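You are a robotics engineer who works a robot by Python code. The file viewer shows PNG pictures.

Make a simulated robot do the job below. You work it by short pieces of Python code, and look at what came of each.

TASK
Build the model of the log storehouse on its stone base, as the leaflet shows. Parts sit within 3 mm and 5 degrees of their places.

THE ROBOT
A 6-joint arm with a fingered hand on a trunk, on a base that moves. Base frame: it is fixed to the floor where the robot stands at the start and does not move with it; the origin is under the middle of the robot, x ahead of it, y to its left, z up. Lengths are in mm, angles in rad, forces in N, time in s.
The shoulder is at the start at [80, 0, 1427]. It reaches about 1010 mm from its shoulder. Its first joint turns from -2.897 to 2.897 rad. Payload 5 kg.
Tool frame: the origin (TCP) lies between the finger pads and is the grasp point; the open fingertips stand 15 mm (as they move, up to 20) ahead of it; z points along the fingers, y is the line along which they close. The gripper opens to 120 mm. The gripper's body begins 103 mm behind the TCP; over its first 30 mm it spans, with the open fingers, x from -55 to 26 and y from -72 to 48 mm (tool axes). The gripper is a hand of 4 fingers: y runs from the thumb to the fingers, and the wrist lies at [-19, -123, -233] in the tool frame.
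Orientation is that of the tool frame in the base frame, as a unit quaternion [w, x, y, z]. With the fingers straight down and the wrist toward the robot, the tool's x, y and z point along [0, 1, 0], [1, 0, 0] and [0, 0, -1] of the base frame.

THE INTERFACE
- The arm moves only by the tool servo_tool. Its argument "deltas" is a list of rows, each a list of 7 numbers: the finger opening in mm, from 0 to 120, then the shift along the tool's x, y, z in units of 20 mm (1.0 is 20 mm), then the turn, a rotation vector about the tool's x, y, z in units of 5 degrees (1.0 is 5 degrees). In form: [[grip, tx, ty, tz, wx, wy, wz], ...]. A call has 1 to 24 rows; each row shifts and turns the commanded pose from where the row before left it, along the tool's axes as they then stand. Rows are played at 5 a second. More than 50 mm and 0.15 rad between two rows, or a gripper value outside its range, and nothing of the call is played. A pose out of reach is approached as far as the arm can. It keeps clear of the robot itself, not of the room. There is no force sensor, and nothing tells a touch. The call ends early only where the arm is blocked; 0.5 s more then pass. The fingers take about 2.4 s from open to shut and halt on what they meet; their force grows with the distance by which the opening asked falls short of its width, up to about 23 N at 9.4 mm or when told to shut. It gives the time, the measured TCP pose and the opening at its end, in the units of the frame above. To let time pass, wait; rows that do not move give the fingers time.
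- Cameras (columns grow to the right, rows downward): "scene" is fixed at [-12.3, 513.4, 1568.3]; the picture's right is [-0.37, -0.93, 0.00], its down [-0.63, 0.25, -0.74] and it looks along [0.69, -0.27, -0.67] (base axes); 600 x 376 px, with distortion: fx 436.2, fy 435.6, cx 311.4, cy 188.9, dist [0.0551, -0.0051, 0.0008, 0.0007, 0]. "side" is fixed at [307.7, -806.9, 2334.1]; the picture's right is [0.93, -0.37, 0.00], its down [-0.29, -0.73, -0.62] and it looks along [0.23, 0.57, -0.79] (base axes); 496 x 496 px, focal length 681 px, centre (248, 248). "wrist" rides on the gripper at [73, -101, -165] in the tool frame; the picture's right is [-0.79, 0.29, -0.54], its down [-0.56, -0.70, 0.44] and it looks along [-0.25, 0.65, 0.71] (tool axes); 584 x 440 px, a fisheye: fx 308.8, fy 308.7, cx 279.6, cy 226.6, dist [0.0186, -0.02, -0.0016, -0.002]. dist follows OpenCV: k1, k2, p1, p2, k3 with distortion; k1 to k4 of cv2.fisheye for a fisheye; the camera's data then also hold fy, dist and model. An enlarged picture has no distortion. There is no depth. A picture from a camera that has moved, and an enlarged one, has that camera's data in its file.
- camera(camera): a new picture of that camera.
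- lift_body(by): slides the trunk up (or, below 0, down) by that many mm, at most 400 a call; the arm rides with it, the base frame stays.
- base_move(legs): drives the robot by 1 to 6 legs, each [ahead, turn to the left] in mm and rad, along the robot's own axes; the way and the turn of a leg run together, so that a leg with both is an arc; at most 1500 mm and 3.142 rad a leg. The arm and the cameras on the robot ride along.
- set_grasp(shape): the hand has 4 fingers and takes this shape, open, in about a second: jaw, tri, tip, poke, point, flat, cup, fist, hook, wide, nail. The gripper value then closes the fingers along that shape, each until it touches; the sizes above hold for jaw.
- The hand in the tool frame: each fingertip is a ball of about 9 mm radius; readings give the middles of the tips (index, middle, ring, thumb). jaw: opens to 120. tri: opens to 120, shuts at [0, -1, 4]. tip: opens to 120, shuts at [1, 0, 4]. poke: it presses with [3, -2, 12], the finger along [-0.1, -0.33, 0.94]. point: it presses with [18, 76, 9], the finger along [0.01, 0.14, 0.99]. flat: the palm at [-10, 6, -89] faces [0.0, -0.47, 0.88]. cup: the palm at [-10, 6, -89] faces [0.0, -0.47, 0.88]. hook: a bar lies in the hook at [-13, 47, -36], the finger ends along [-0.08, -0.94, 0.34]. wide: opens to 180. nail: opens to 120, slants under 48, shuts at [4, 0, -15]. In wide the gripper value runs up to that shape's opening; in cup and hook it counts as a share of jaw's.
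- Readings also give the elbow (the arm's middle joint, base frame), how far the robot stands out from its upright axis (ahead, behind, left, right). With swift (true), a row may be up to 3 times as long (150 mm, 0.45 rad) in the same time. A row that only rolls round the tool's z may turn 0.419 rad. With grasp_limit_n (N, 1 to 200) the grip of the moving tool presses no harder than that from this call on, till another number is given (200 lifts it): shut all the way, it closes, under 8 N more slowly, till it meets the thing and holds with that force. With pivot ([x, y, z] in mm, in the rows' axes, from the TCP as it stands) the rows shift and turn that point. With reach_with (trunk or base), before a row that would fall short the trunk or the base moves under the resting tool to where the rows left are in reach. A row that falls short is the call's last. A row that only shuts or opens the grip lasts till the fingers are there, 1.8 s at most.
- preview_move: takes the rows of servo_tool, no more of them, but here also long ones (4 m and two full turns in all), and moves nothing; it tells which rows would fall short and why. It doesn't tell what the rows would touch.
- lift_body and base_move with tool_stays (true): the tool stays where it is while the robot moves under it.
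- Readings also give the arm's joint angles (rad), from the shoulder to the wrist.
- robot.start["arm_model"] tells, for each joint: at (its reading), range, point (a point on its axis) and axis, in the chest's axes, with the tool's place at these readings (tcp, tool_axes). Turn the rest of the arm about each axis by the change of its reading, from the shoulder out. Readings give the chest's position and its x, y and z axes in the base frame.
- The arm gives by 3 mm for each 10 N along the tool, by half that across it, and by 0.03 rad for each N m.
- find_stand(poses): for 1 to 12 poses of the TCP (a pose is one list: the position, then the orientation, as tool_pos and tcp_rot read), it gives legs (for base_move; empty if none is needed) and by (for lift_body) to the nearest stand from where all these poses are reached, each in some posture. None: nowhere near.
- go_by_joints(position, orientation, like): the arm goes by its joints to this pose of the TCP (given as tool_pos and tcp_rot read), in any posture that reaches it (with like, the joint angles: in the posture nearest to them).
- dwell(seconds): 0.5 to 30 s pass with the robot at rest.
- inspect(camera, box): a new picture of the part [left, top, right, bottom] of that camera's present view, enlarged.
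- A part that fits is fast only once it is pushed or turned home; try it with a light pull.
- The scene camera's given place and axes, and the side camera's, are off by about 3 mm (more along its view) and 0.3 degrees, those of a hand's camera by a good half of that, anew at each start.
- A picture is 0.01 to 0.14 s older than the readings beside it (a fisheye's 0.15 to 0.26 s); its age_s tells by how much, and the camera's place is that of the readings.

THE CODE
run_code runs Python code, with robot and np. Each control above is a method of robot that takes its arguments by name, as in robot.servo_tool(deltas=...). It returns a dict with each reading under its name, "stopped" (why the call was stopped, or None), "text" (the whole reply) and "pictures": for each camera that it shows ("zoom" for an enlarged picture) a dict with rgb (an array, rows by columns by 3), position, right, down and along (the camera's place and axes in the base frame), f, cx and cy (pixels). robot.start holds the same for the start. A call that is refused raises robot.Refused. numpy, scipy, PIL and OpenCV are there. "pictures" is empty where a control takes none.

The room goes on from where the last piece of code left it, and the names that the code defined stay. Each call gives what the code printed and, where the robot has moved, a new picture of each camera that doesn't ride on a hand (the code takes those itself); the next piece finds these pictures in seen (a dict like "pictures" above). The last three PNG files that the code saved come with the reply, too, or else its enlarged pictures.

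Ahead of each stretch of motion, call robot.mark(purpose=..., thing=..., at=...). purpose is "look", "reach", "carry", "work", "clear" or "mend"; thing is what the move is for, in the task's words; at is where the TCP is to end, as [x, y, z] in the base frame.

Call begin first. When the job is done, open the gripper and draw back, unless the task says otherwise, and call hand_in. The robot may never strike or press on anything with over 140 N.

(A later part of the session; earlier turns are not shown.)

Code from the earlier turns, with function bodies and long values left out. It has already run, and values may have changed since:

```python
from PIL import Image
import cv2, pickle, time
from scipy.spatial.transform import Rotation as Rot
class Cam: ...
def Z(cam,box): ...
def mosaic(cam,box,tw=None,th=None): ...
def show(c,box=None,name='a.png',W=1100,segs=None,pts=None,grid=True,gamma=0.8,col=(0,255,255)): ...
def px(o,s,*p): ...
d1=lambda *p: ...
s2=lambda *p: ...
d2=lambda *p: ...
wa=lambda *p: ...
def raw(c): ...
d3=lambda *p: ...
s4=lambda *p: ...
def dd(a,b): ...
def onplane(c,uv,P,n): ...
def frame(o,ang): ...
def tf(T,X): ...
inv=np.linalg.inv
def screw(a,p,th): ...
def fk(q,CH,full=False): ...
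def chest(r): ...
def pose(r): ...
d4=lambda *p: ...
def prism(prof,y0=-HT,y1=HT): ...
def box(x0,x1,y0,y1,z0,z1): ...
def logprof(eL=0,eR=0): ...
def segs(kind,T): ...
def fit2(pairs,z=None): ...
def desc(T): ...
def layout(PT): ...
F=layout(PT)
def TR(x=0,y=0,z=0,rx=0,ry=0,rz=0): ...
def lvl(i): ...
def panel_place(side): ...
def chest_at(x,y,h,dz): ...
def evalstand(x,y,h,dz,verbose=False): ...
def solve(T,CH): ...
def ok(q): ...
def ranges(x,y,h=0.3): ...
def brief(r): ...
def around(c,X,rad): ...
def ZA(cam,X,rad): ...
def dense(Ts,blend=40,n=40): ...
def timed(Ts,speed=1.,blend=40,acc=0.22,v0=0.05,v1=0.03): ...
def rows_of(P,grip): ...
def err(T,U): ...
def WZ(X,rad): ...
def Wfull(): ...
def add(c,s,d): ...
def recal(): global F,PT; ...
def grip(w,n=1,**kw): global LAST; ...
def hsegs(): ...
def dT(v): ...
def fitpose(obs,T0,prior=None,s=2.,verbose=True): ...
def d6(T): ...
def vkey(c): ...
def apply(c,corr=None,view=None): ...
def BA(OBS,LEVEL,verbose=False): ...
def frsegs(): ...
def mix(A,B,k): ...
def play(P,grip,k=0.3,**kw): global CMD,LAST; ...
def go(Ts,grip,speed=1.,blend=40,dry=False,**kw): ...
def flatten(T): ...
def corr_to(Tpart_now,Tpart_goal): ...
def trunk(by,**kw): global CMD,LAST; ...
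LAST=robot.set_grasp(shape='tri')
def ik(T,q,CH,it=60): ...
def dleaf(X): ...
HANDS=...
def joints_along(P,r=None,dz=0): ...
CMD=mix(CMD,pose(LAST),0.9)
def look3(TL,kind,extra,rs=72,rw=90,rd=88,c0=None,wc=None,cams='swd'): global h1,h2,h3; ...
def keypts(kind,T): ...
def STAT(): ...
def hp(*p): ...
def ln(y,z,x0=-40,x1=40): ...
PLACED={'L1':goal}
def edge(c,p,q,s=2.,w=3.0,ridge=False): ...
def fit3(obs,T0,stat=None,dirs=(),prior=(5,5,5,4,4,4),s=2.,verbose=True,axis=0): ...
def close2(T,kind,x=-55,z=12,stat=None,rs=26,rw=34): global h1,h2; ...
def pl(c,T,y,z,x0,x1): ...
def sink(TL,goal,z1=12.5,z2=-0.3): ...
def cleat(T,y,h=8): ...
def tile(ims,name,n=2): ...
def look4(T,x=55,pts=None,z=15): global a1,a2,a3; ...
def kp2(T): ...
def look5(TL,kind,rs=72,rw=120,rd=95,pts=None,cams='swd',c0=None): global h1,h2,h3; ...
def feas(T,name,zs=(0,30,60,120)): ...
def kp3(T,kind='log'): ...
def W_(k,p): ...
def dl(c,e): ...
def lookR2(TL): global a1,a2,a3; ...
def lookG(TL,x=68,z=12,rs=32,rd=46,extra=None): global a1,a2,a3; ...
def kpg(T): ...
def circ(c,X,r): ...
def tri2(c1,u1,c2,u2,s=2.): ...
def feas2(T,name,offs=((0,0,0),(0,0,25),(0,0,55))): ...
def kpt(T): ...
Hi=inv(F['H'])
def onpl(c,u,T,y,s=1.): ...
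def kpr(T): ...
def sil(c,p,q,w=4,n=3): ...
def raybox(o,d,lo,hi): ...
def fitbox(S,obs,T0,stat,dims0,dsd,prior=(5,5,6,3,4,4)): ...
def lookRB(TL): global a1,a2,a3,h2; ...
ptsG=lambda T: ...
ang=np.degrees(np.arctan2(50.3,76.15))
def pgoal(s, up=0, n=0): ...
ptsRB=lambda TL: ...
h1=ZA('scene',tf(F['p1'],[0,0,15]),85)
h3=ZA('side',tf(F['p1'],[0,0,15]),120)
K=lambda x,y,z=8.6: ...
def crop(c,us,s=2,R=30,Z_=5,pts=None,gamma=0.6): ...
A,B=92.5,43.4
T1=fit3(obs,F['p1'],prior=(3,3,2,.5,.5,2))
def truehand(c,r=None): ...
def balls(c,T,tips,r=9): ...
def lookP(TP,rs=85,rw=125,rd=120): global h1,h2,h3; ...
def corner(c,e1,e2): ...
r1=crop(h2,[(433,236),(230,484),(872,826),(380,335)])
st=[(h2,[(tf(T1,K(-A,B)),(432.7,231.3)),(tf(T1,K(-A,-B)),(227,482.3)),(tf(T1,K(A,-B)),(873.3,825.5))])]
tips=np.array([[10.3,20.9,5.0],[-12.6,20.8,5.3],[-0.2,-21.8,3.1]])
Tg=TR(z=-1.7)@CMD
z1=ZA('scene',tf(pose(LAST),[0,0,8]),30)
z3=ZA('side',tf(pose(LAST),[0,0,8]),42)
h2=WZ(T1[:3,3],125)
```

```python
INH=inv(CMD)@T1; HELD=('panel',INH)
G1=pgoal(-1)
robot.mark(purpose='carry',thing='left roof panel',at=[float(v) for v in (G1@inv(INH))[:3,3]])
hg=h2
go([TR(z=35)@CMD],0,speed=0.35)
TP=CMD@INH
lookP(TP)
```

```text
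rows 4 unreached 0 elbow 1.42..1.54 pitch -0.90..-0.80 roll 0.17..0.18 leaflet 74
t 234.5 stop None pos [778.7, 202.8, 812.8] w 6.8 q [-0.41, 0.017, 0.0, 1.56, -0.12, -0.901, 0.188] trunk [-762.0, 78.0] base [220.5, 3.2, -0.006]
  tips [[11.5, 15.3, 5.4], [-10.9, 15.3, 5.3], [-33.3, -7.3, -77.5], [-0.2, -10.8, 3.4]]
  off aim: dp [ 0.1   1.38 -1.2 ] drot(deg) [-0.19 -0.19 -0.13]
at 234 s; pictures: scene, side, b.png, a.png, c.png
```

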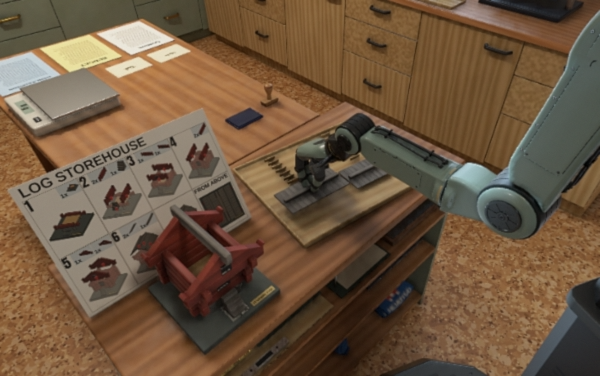

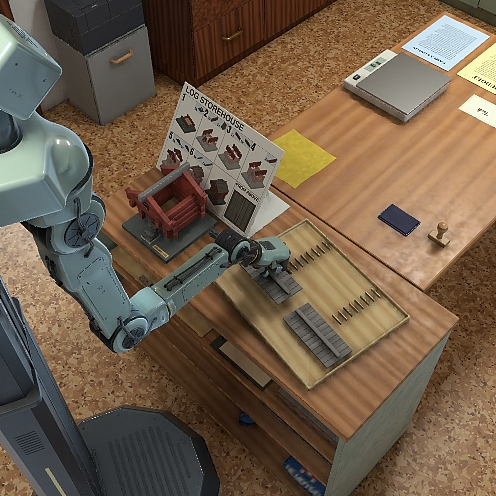

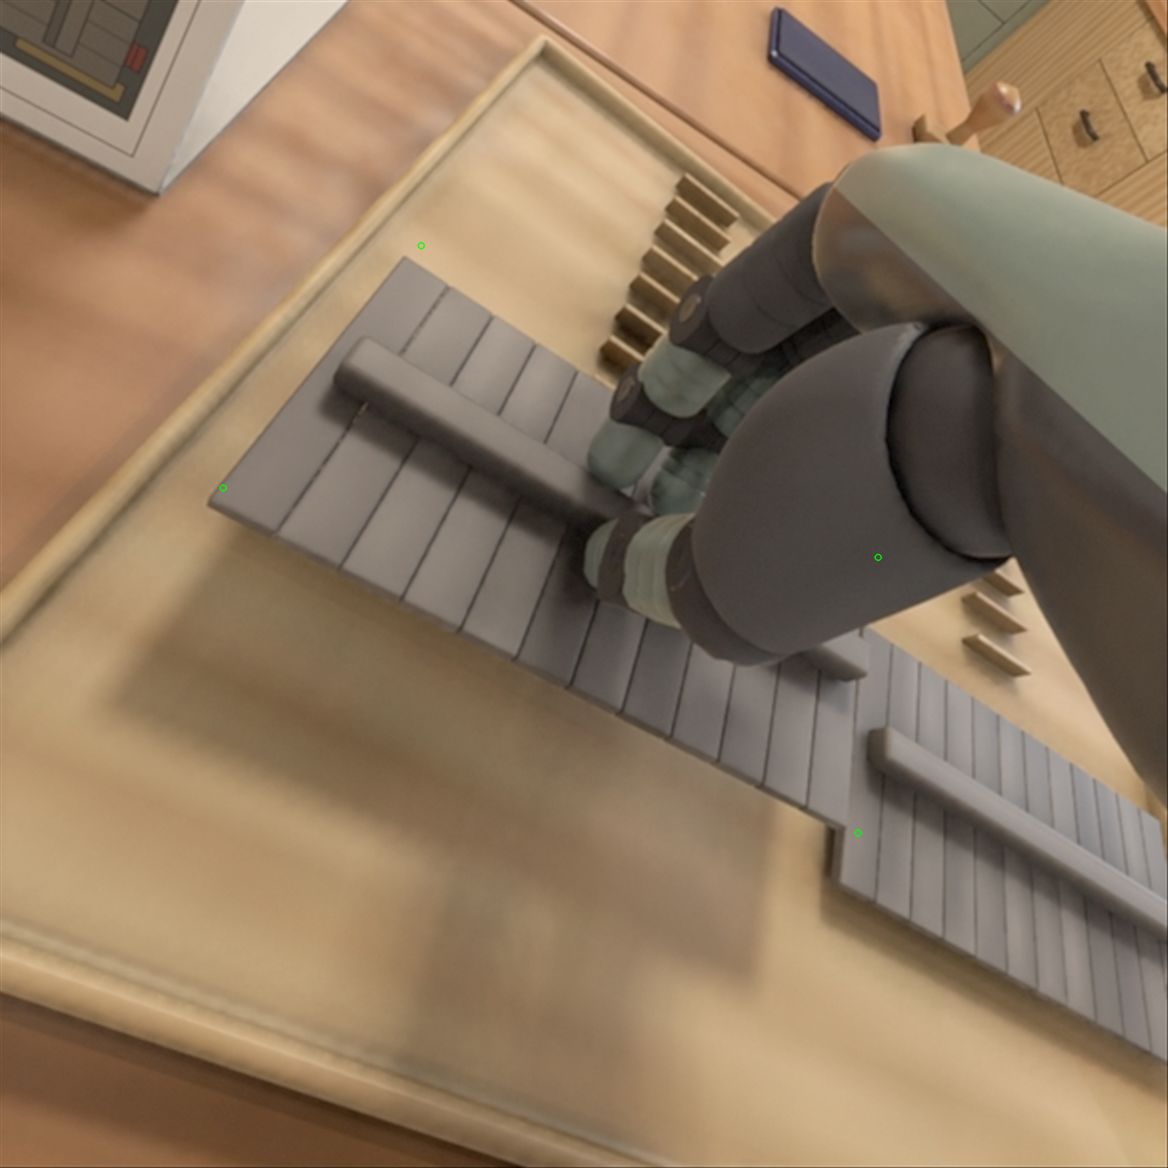

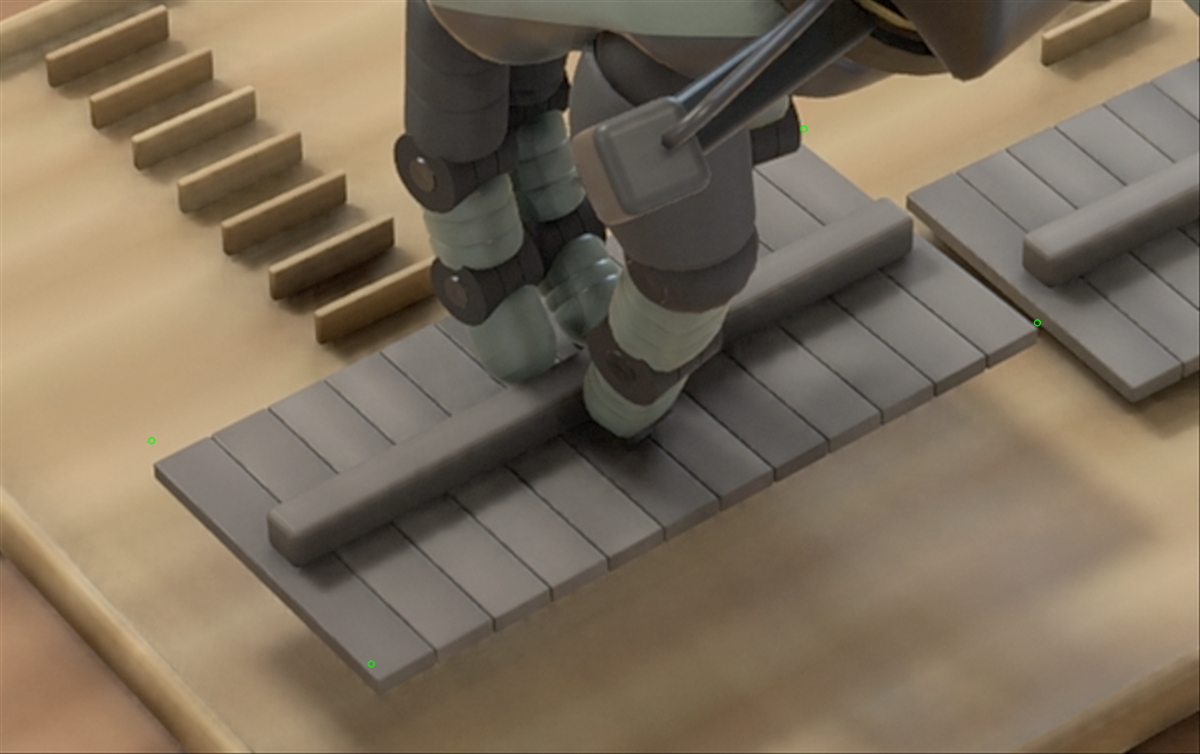

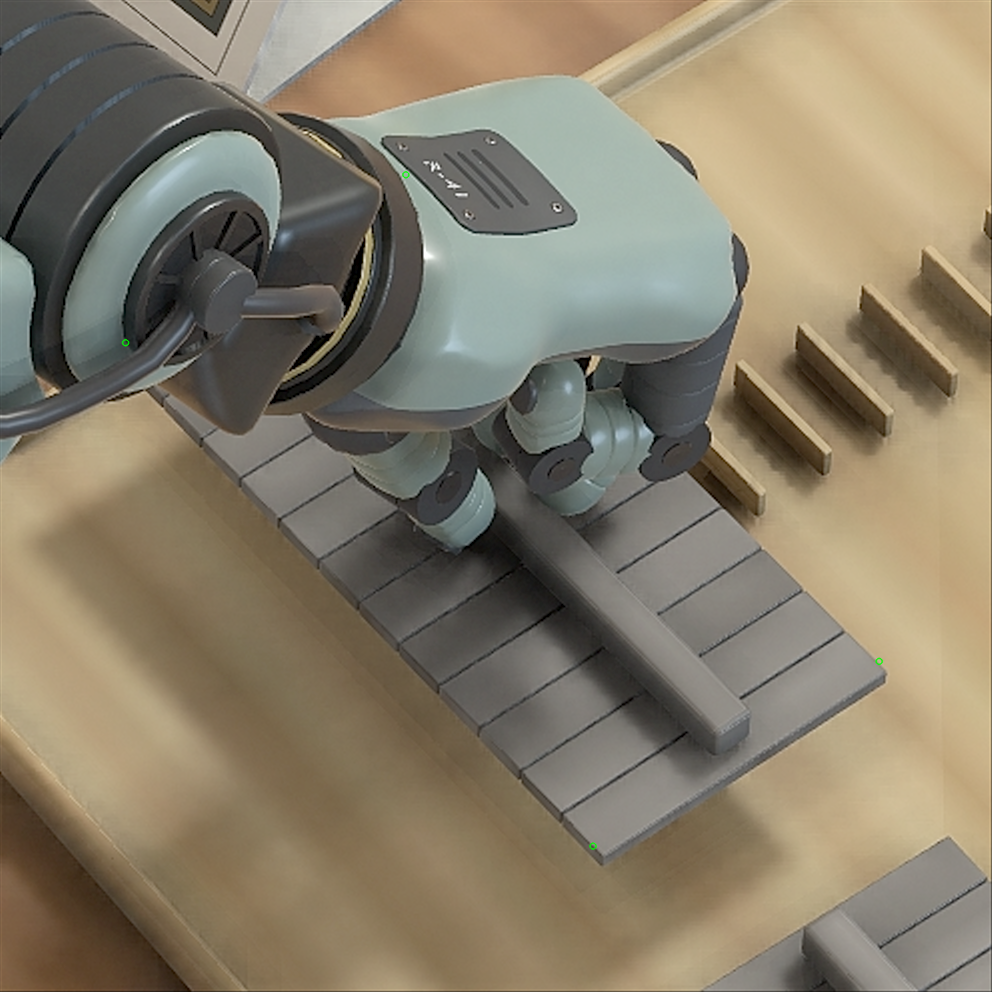

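```python
r1=crop(h2,[(405,258),(210,502),(846,826),(360,355)]); r2=crop(h1,[(154,465),(378,682),(1037,330),(880,205)]); r3=crop(h3,[(602,857),(886,673),(730,725),(730,725)])
Image.fromarray(np.vstack([r1,r2,r3])).save('a.png')
z1=ZA('scene',tf(pose(LAST),[0,0,8]),30); show(z1,None,'b.png',1200,grid=False,gamma=0.45)
z3=ZA('side',tf(pose(LAST),[0,0,8]),42); show(z3,None,'c.png',992,grid=False,gamma=0.45)
```

```text
at 234 s; pictures: a.png, b.png, c.png
```

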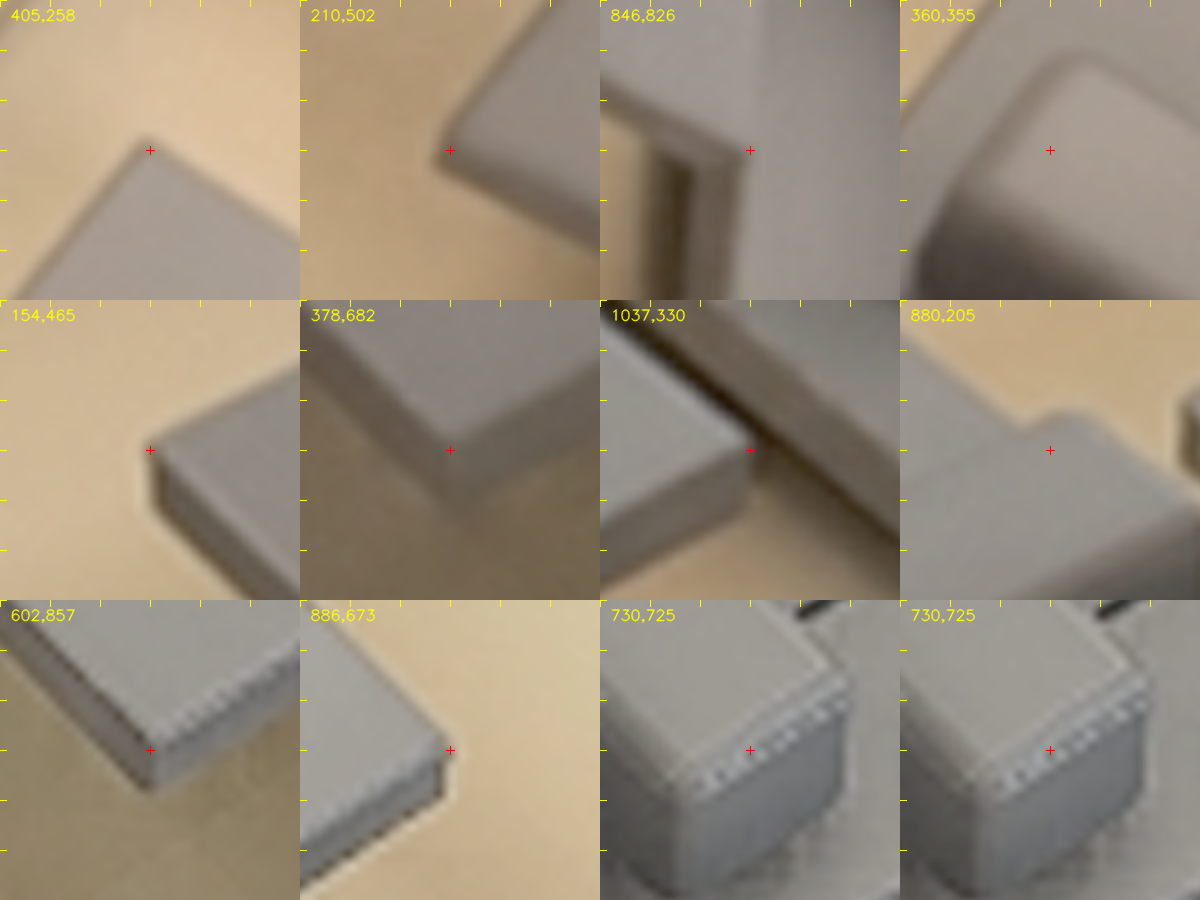

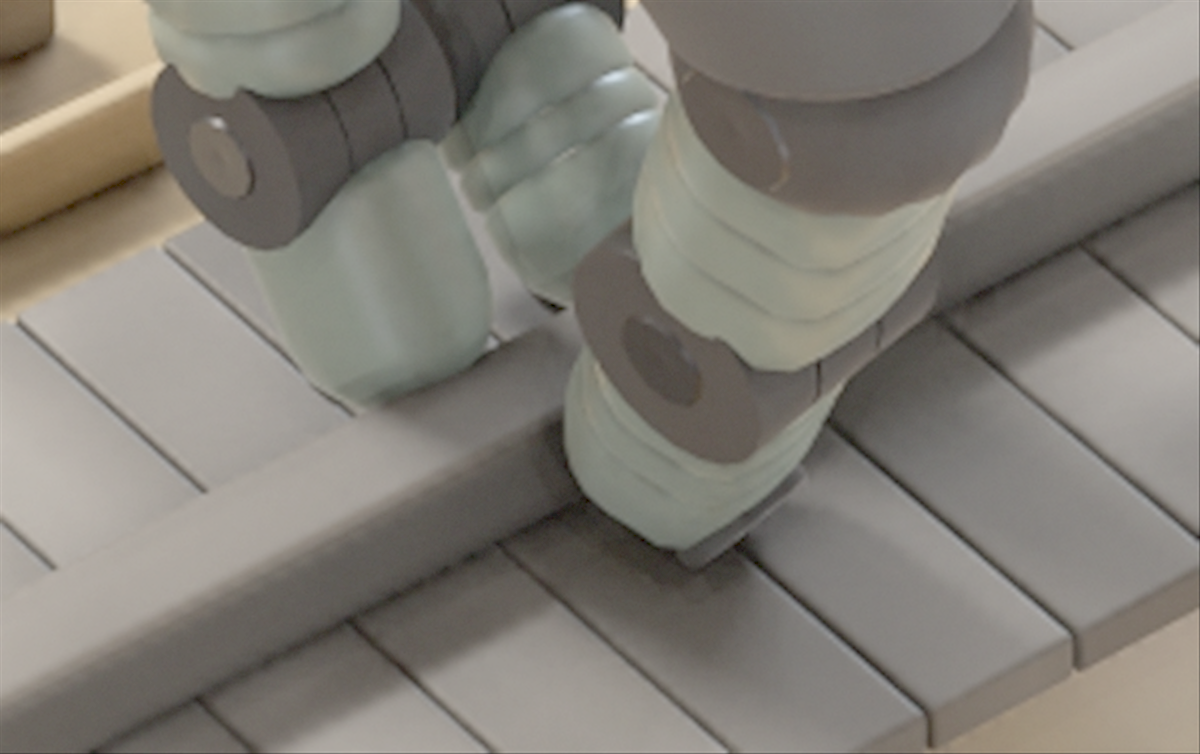

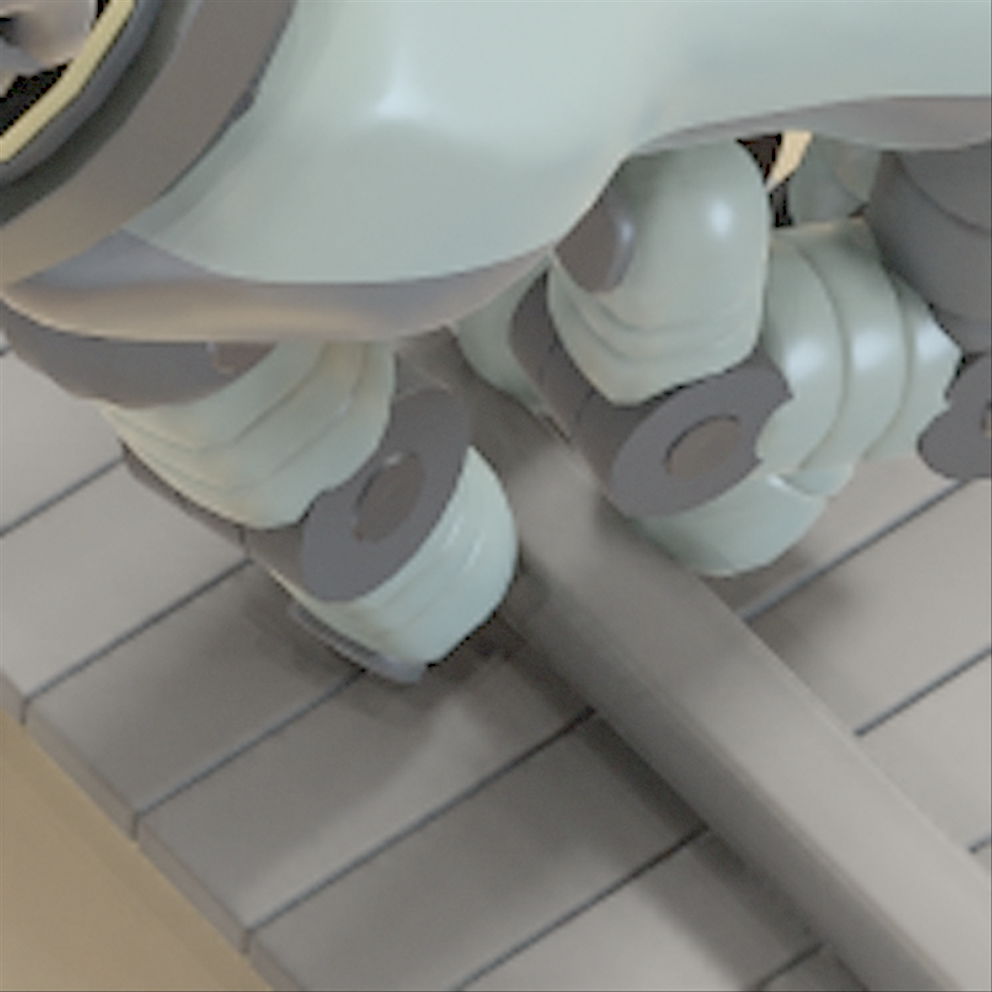

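```python
obs=[(h2,[(K(-A,B),(404.3,255)),(K(-A,-B),(207.5,501.8)),(K(A,-B),(846,826))]),
     (h1,[(K(-A,B),(153,464)),(K(-A,-B),(378,681.5)),(K(A,-B),(1038.5,329))]),
     (h3,[(K(A,-B),(602.3,857)),(K(A,B),(886.7,672))])]
T2=fit3(obs,TP,prior=(5,5,6,4,4,4)); print('panel vs expected',d6(inv(TP)@T2))
print('hand in panel frame (vision)',d6(inv(T2)@truehand(h2))); print('cmd',d6(inv(T2)@CMD)); print('reading',d6(inv(T2)@pose(LAST)))
for u1,u2 in [((695,570),(290,608)),((808,477),(412,684))]:
    X,e=tri2(z1,u1,z3,u2); print(tf(inv(T2),X),e,'tool',tf(inv(truehand(h2)),X))
tips=np.array([[11.5,15.3,5.3],[-10.9,15.3,5.3],[-0.2,-10.8,3.6]]); print(tf(inv(T2)@truehand(h2),tips))
```

```text
res [0.24 0.36 0.12 0.75 0.09 0.57 0.12 0.3 ] 
 sd [0.28 0.27 0.3  0.29 0.24 0.17] view [ 1.97 -2.5  -1.17 -0.11  0.15 -0.34]
panel vs expected xyz [ 1.31  0.81 -5.89] rxyz [-0.55 -0.66  0.61]
hand in panel frame (vision) xyz [ 0.3  -1.38 25.36] rxyz [177.56  -0.47 179.05]
cmd xyz [-1.69 -2.95 27.39] rxyz [177.48  -0.7  179.48]
reading xyz [-2.62 -2.63 26.56] rxyz [177.39  -0.54 179.39]
[ -7.28 -21.31  13.1 ] 0.18160458881722746 tool [  7.15 -20.56  11.46]
[  6.36 -18.77  14.26] 0.5792271779348339 tool [ -6.44 -17.74  10.3 ]
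[[-10.98  14.32  20.81]
 [ 11.42  13.95  20.62]
 [  0.29 -12.02  21.3 ]]
at 234 s; pictures: none, as the robot has not moved
```

```python
X,e=tri2(z1,(668,440),z3,(420,570)); print('thumb ball',tf(inv(T2),X),e)
box=[150,90,330,226]
def WB(box): return apply(Z('wrist',np.array(box,float)))
bx=np.clip(around(apply(Cam(robot.camera(camera='wrist')['pictures']['wrist'],'wrist')),tf(T2,[-55,-5,8]),62),0,[584,440,584,440]); print(bx)
w0=WB(bx)
LAST=robot.dwell(seconds=1.5); brief(LAST)
w1=WB(bx)
def shift(w0,w1,X,r=22):
    out=[]
    g0=cv2.cvtColor(w0.rgb,cv2.COLOR_RGB2GRAY).astype(np.float32); g1=cv2.cvtColor(w1.rgb,cv2.COLOR_RGB2GRAY).astype(np.float32)
    for u in X:
        x,y=[int(v) for v in u]; t=g0[y-r:y+r,x-r:x+r]; R=cv2.matchTemplate(g1[y-r-10:y+r+10,x-r-10:x+r+10],t,cv2.TM_CCOEFF_NORMED); j,i=np.unravel_index(R.argmax(),R.shape)
        j=np.clip(j,1,19); i=np.clip(i,1,19)
        dx=0.5*(R[j,i-1]-R[j,i+1])/(R[j,i-1]-2*R[j,i]+R[j,i+1]); dy=0.5*(R[j-1,i]-R[j+1,i])/(R[j-1,i]-2*R[j,i]+R[j+1,i]); out.append([i-10+dx,j-10+dy,R.max()])
    return np.array(out)
U=w0.proj(tf(T2,[[-87,0,18],[-92,43,8.6],[-92,-43,8.6],[-40,-6,12]])); print(U, w0.f/200,'px/mm')
print(shift(w0,w1,U))
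show(w1,None,'b.png',1168,grid=False,gamma=0.7)
```

```text
thumb ball [ -1.8  -11.04  16.75] 0.8719688781199796
[ 98.92 171.09 286.37 358.54]
t 236.0 stop None pos [778.9, 202.9, 812.5] w 6.8 q [-0.41, 0.017, 0.0, 1.56, -0.12, -0.901, 0.188] trunk [-762.0, 78.0] base [220.5, 3.2, -0.006]
  tips [[11.5, 15.3, 5.4], [-10.9, 15.3, 5.3], [-33.0, -5.0, -77.5], [-0.2, -10.8, 3.4]]
[[237.12 163.98]
 [294.4   61.81]
 [ 88.67 321.66]
 [391.69 296.28]] 3.978 px/mm
[[-0.    0.    1.  ]
 [ 0.    0.01  1.  ]
 [-0.    0.    1.  ]
 [ 0.03 -0.03  1.  ]]
at 236 s; pictures: scene, side, b.png
```

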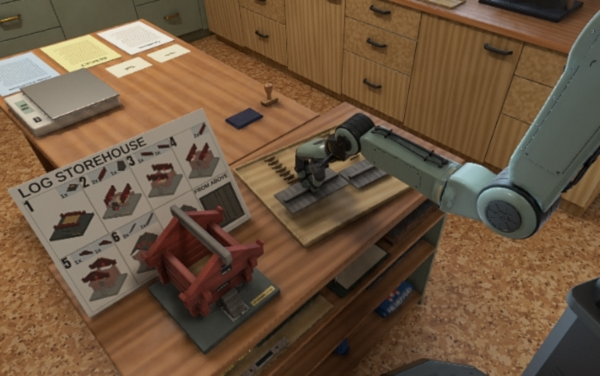

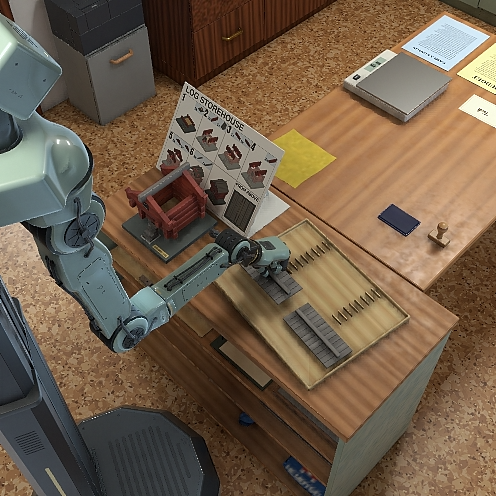

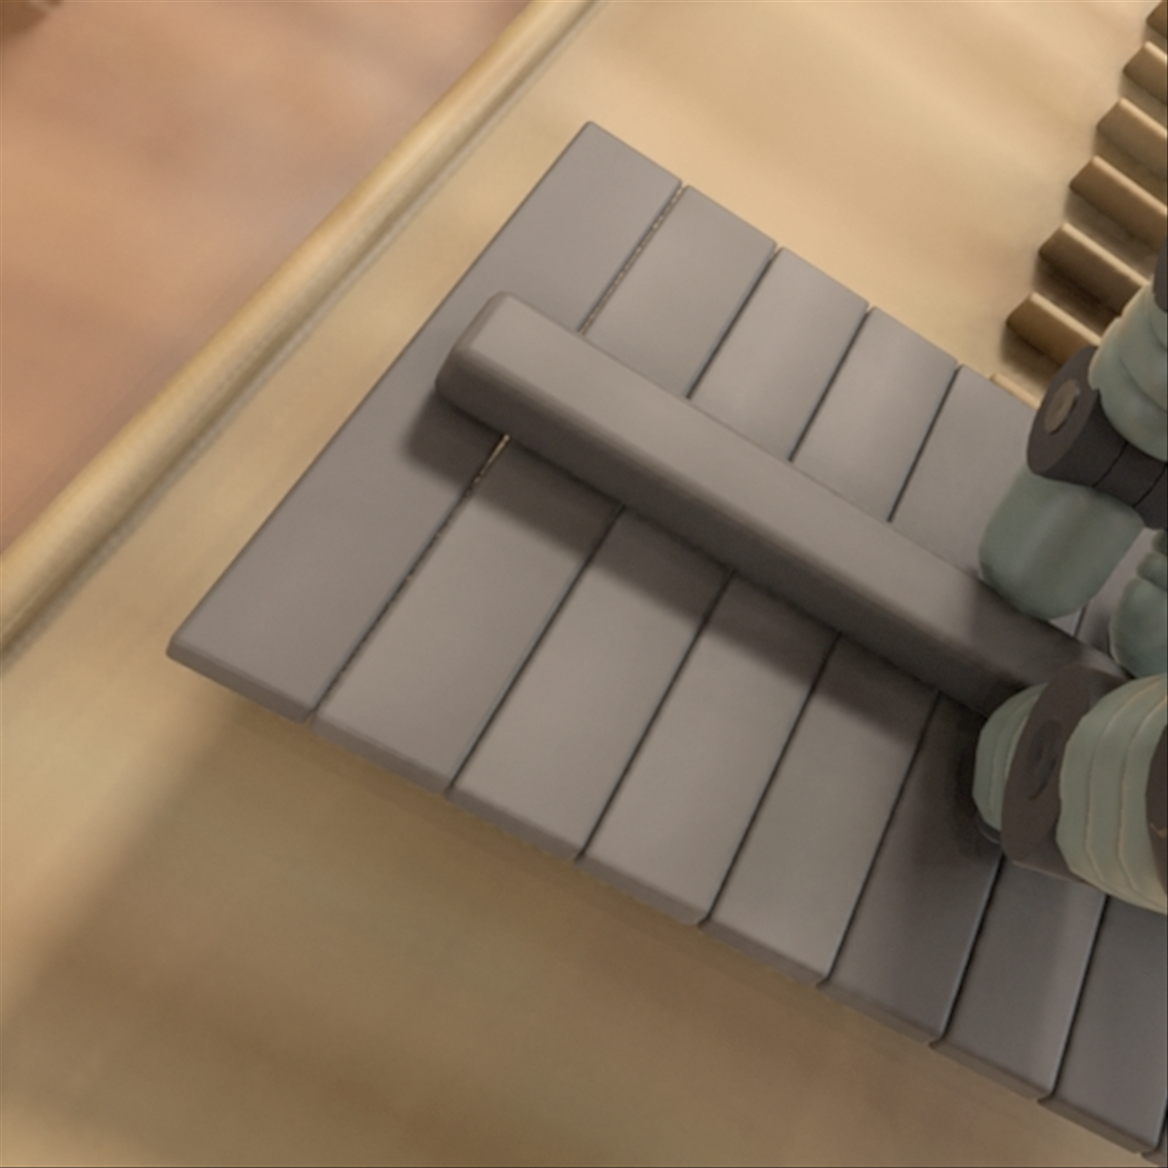

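```python
INH=inv(CMD)@T2; HELD=('panel',INH); INHv=inv(truehand(h2))@T2
from scipy.spatial import cKDTree
def samp(P,step=2.):
    out=[]
    for a,b in zip(P[:-1],P[1:]):
        a=np.array(a,float);b=np.array(b,float); n=max(2,int(np.linalg.norm(b-a)/step)); out+=list(np.linspace(a,b,n))
    return np.array(out)
prof=[(7.85,76.3),(84,26),(88.2,31.9),(90.9,32.5),(95.2,29.7),(95,0)]
HP=[]
for g in('GP','GW'):
    for s in(-1,1):
        for y in(-7.7,0,7.7): HP+=list(tf(PLACED[g],samp([(s*x,y,z) for x,z in prof])))
for y in(-6.7,0,6.7):
    for z in(0,11,22): HP+=list(tf(PLACED['RB'],samp([(-93,y,z),(93,y,z)])))
HP=np.array(HP)
def dbox(P,lo,hi): return np.linalg.norm(np.maximum(np.maximum(np.array(lo)-P,P-np.array(hi)),0),axis=1)
def clr(T):
    Q=tf(inv(T),HP); return min(dbox(Q,[-92.5,-43.4,4.6],[92.5,43.4,8.6]).min(),dbox(Q,[-58,-40,0],[58,40,4.6]).min())
def clrh(T): return (np.linalg.norm(tf(T,HANDS[:,:3])[:,None]-HP[None],axis=2).min(1)-HANDS[:,3]).min()
# centre lengthwise on the gables and the ridge
def pgoal(s,up=0,n=0,y0=-12.35):
    a=np.radians(ang); u=np.array([-s*np.cos(a),0,np.sin(a)]); nn=np.array([s*np.sin(a),0,np.cos(a)])
    J=np.array([0.2+s*84,y0,61.72+26.0]); o=J+u*(43.4+up)+nn*(n-4.6)
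    return F['H']@TR(y=y0)@TR(rz=0.2)@TR(y=-y0)@TR(*o,rx=(-ang if s<0 else ang),rz=90)
G1=pgoal(-1); Iv=inv(INH)
Hov=pgoal(-1,up=2.5,n=17)
W1=TR(z=75)@T2
W2=F['H']@TR(215,-5,160,rz=35)
W3=F['H']@TR(30,-15,192,rx=-14,rz=84)
W4=F['H']@TR(-56,-12.4,165,rx=-30,rz=90)
way=[w@Iv for w in (W1,W2,W3,W4,Hov)]
P=go(way,0,speed=0.8,dry=True)
for T in P: print(np.round(tf(Hi,(T@INH)[:3,3]),0), 'clr %.0f hand %.0f leaf %.0f'%(clr(T@INH),clrh(T),dleaf(segs('panel',T@INH).reshape(-1,3)).min()), Rot.from_matrix((Hi@T@INH)[:3,:3]).as_euler('xyz',degrees=True).round(0))
```

```text
rows 25 unreached 0 elbow 0.89..2.00 pitch -1.80..-0.90 roll -0.85..0.18 leaflet 77
[359.  38. -20.] clr 185 hand 164 leaf 77 [-0. -1. -9.]
[359.  38. -12.] clr 182 hand 167 leaf 79 [-0. -1. -9.]
[359.  38.   6.] clr 177 hand 175 leaf 82 [-0. -1. -9.]
[357.  37.  33.] clr 170 hand 190 leaf 88 [-0. -1. -8.]
[343.  33.  65.] clr 156 hand 206 leaf 93 [-0. -1. -4.]
[323.  27.  82.] clr 134 hand 206 leaf 103 [-0. -1.  2.]
[303.  21.  96.] clr 110 hand 185 leaf 121 [-0. -0.  9.]
[282.  15. 111.] clr 91 hand 166 leaf 144 [-0. -0. 15.]
[262.   9. 126.] clr 82 hand 150 leaf 166 [-0. -0. 21.]
[241.   3. 141.] clr 85 hand 138 leaf 153 [-0. -0. 27.]
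[220.  -2. 154.] clr 83 hand 129 leaf 139 [-0. -0. 33.]
[198.  -6. 162.] clr 78 hand 120 leaf 129 [-1. -1. 39.]
[176.  -7. 167.] clr 70 hand 111 leaf 123 [-3. -1. 45.]
[154.  -9. 170.] clr 58 hand 104 leaf 123 [-5. -1. 51.]
[131. -10. 174.] clr 43 hand 96 leaf 125 [-7. -2. 57.]
[109. -11. 178.] clr 32 hand 77 leaf 127 [-8. -2. 63.]
[ 86. -12. 182.] clr 28 hand 61 leaf 130 [-10.  -1.  69.]
[ 64. -13. 186.] clr 27 hand 50 leaf 134 [-12.  -1.  75.]
[ 40. -14. 189.] clr 29 hand 45 leaf 138 [-14.  -0.  81.]
[ 11. -14. 185.] clr 27 hand 40 leaf 137 [-18.  -0.  85.]
[-16. -14. 177.] clr 28 hand 45 leaf 133 [-23.  -0.  87.]
[-37. -13. 168.] clr 29 hand 42 leaf 128 [-27.  -0.  89.]
[-49. -13. 153.] clr 24 hand 36 leaf 120 [-30.  -0.  90.]
[-53. -13. 138.] clr 15 hand 30 leaf 112 [-32.  -0.  90.]
[-53. -13. 128.] clr 12 hand 26 leaf 107 [-33.  -0.  90.]
[-52. -13. 123.] clr 8 hand 24 leaf 104 [-33.   0.  90.]
at 236 s; pictures: none, as the robot has not moved
```

```python
go(way,0,speed=0.8)
TP=CMD@INH
lookP(TP,rs=95,rw=135,rd=135)
w2=WB(bx); print(shift(w0,w2,U))
```

```text
rows 25 unreached 0 elbow 0.89..2.00 pitch -1.80..-0.90 roll -0.85..0.18 leaflet 77
t 241.9 stop None pos [564.2, 566.9, 954.6] w 5.8 q [-1.136, 0.757, 0.0, 0.937, 0.087, -1.623, -0.833] trunk [-762.0, 78.0] base [220.5, 3.2, -0.006]
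  tips [[10.5, 11.1, 3.2], [-11.4, 10.9, 3.0], [-32.1, -6.1, -76.6], [-0.1, -2.8, 0.8]]
  off aim: dp [ 0.6  -0.68  0.99] drot(deg) [ 0.3   0.14 -0.13]
[[   8.16   -6.64    0.72]
 [  11.13    5.93    0.73]
 [ -17.42    4.23    0.09]
 [-682.91  -12.85    0.24]]
at 242 s; pictures: scene, side, b.png, a.png, c.png
```

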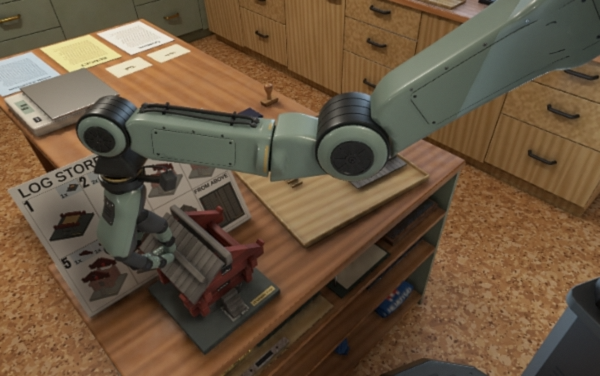

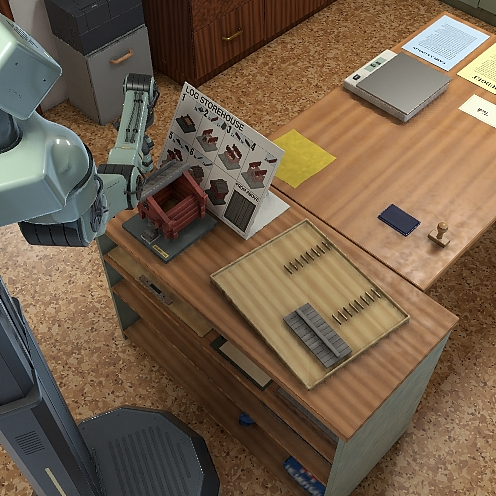

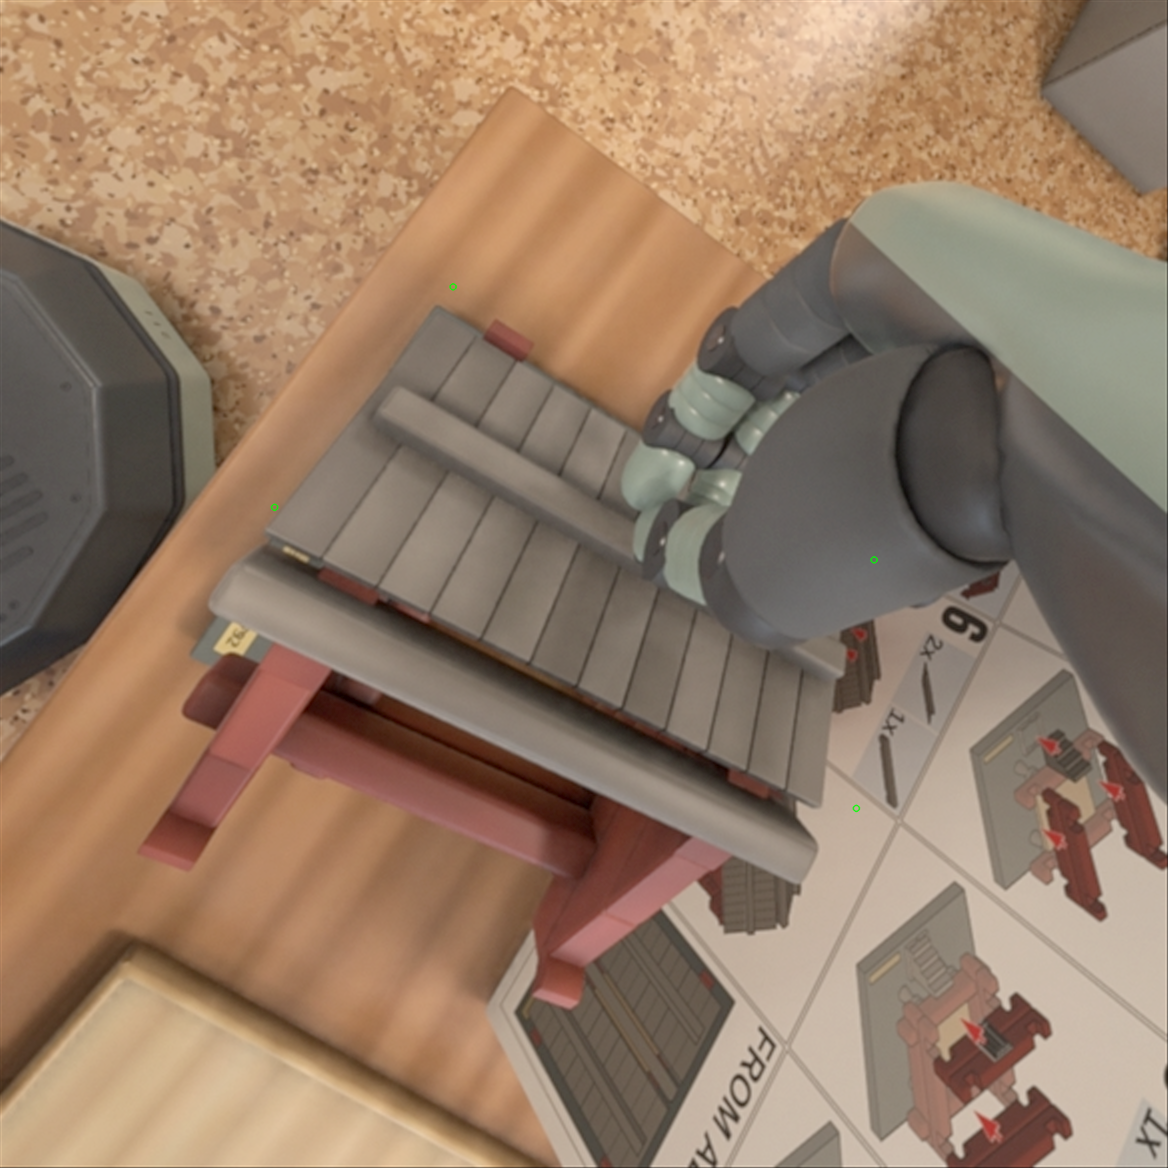

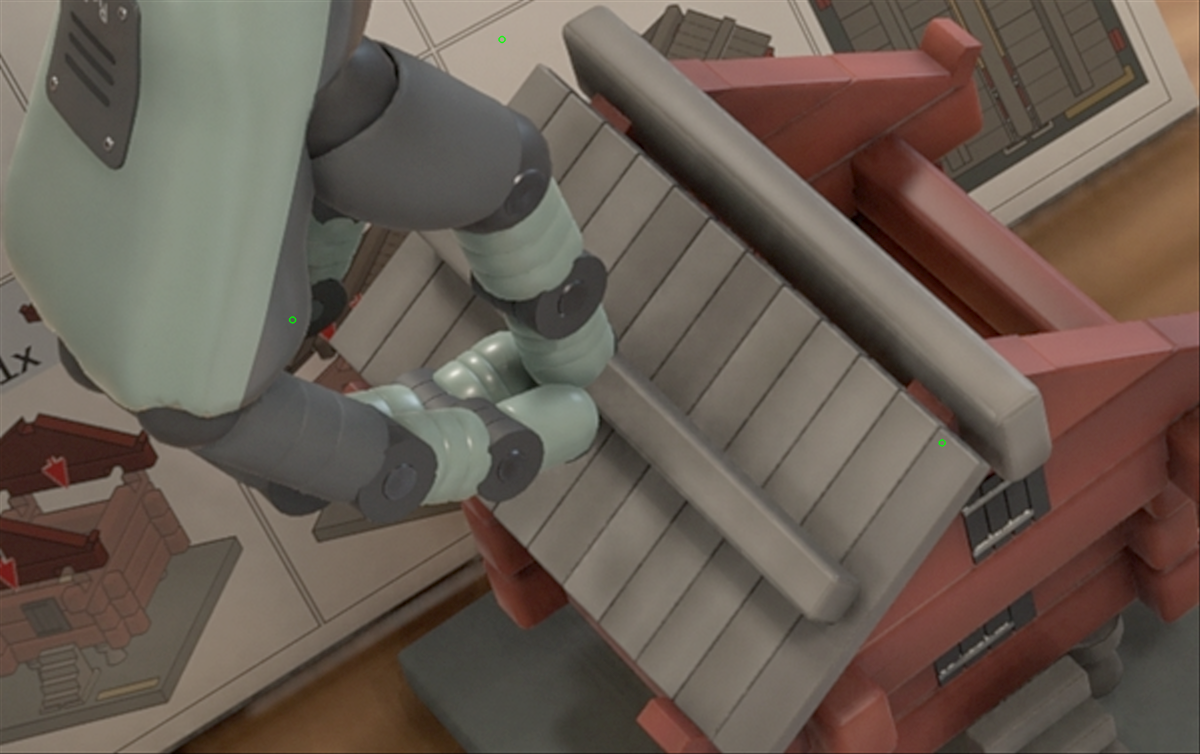

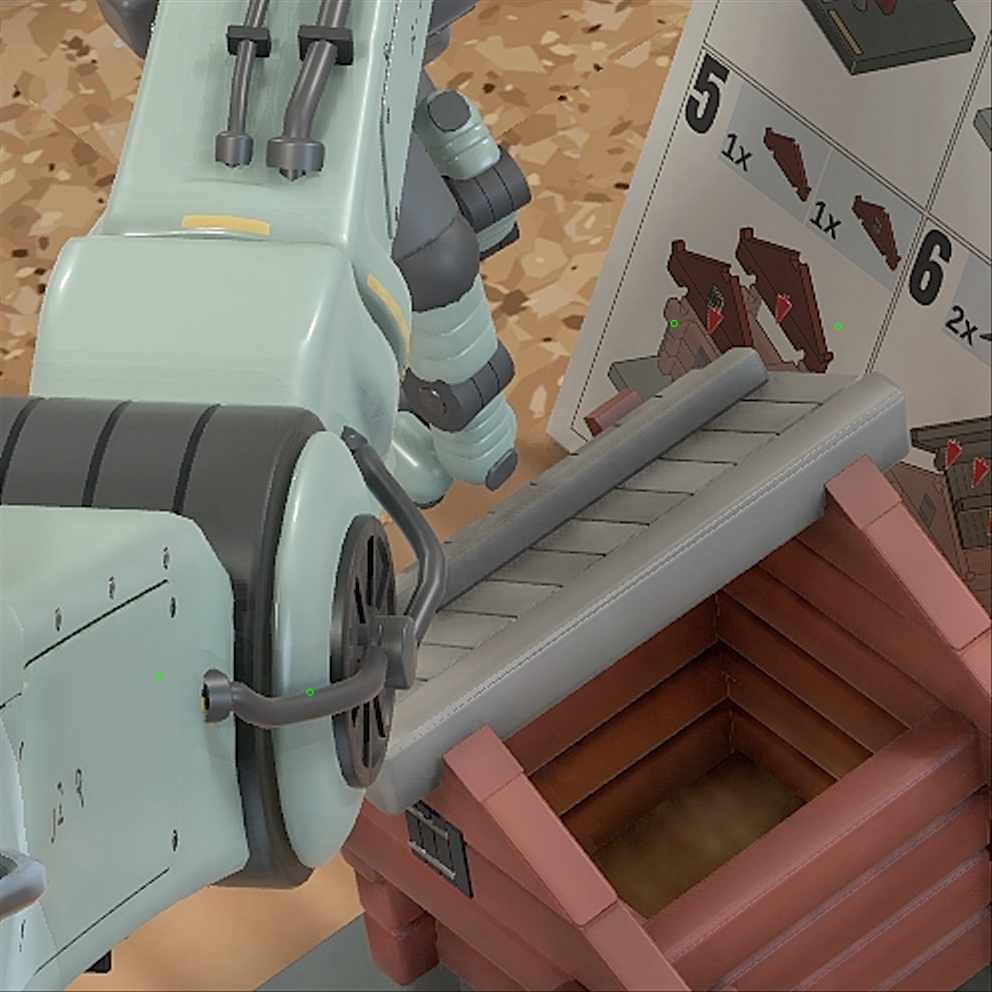

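```python
HELD=None
G1=pgoal(-1)
pts=np.r_[keypts('panel',G1),ptsG(PLACED['GP']),ptsG(PLACED['GW'])]
h2=WZ(tf(G1,[0,-20,0]),125); show(h2,None,'b.png',1168,grid=False,pts=pts,gamma=0.7)
h1=ZA('scene',tf(G1,[0,0,0]),100); show(h1,None,'a.png',1200,grid=False,pts=pts,gamma=0.65)
h3=ZA('side',hp(0,-10,100),130); show(h3,None,'c.png',992,grid=False,pts=pts,gamma=0.65)
```

```text
at 242 s; pictures: b.png, a.png, c.png
```

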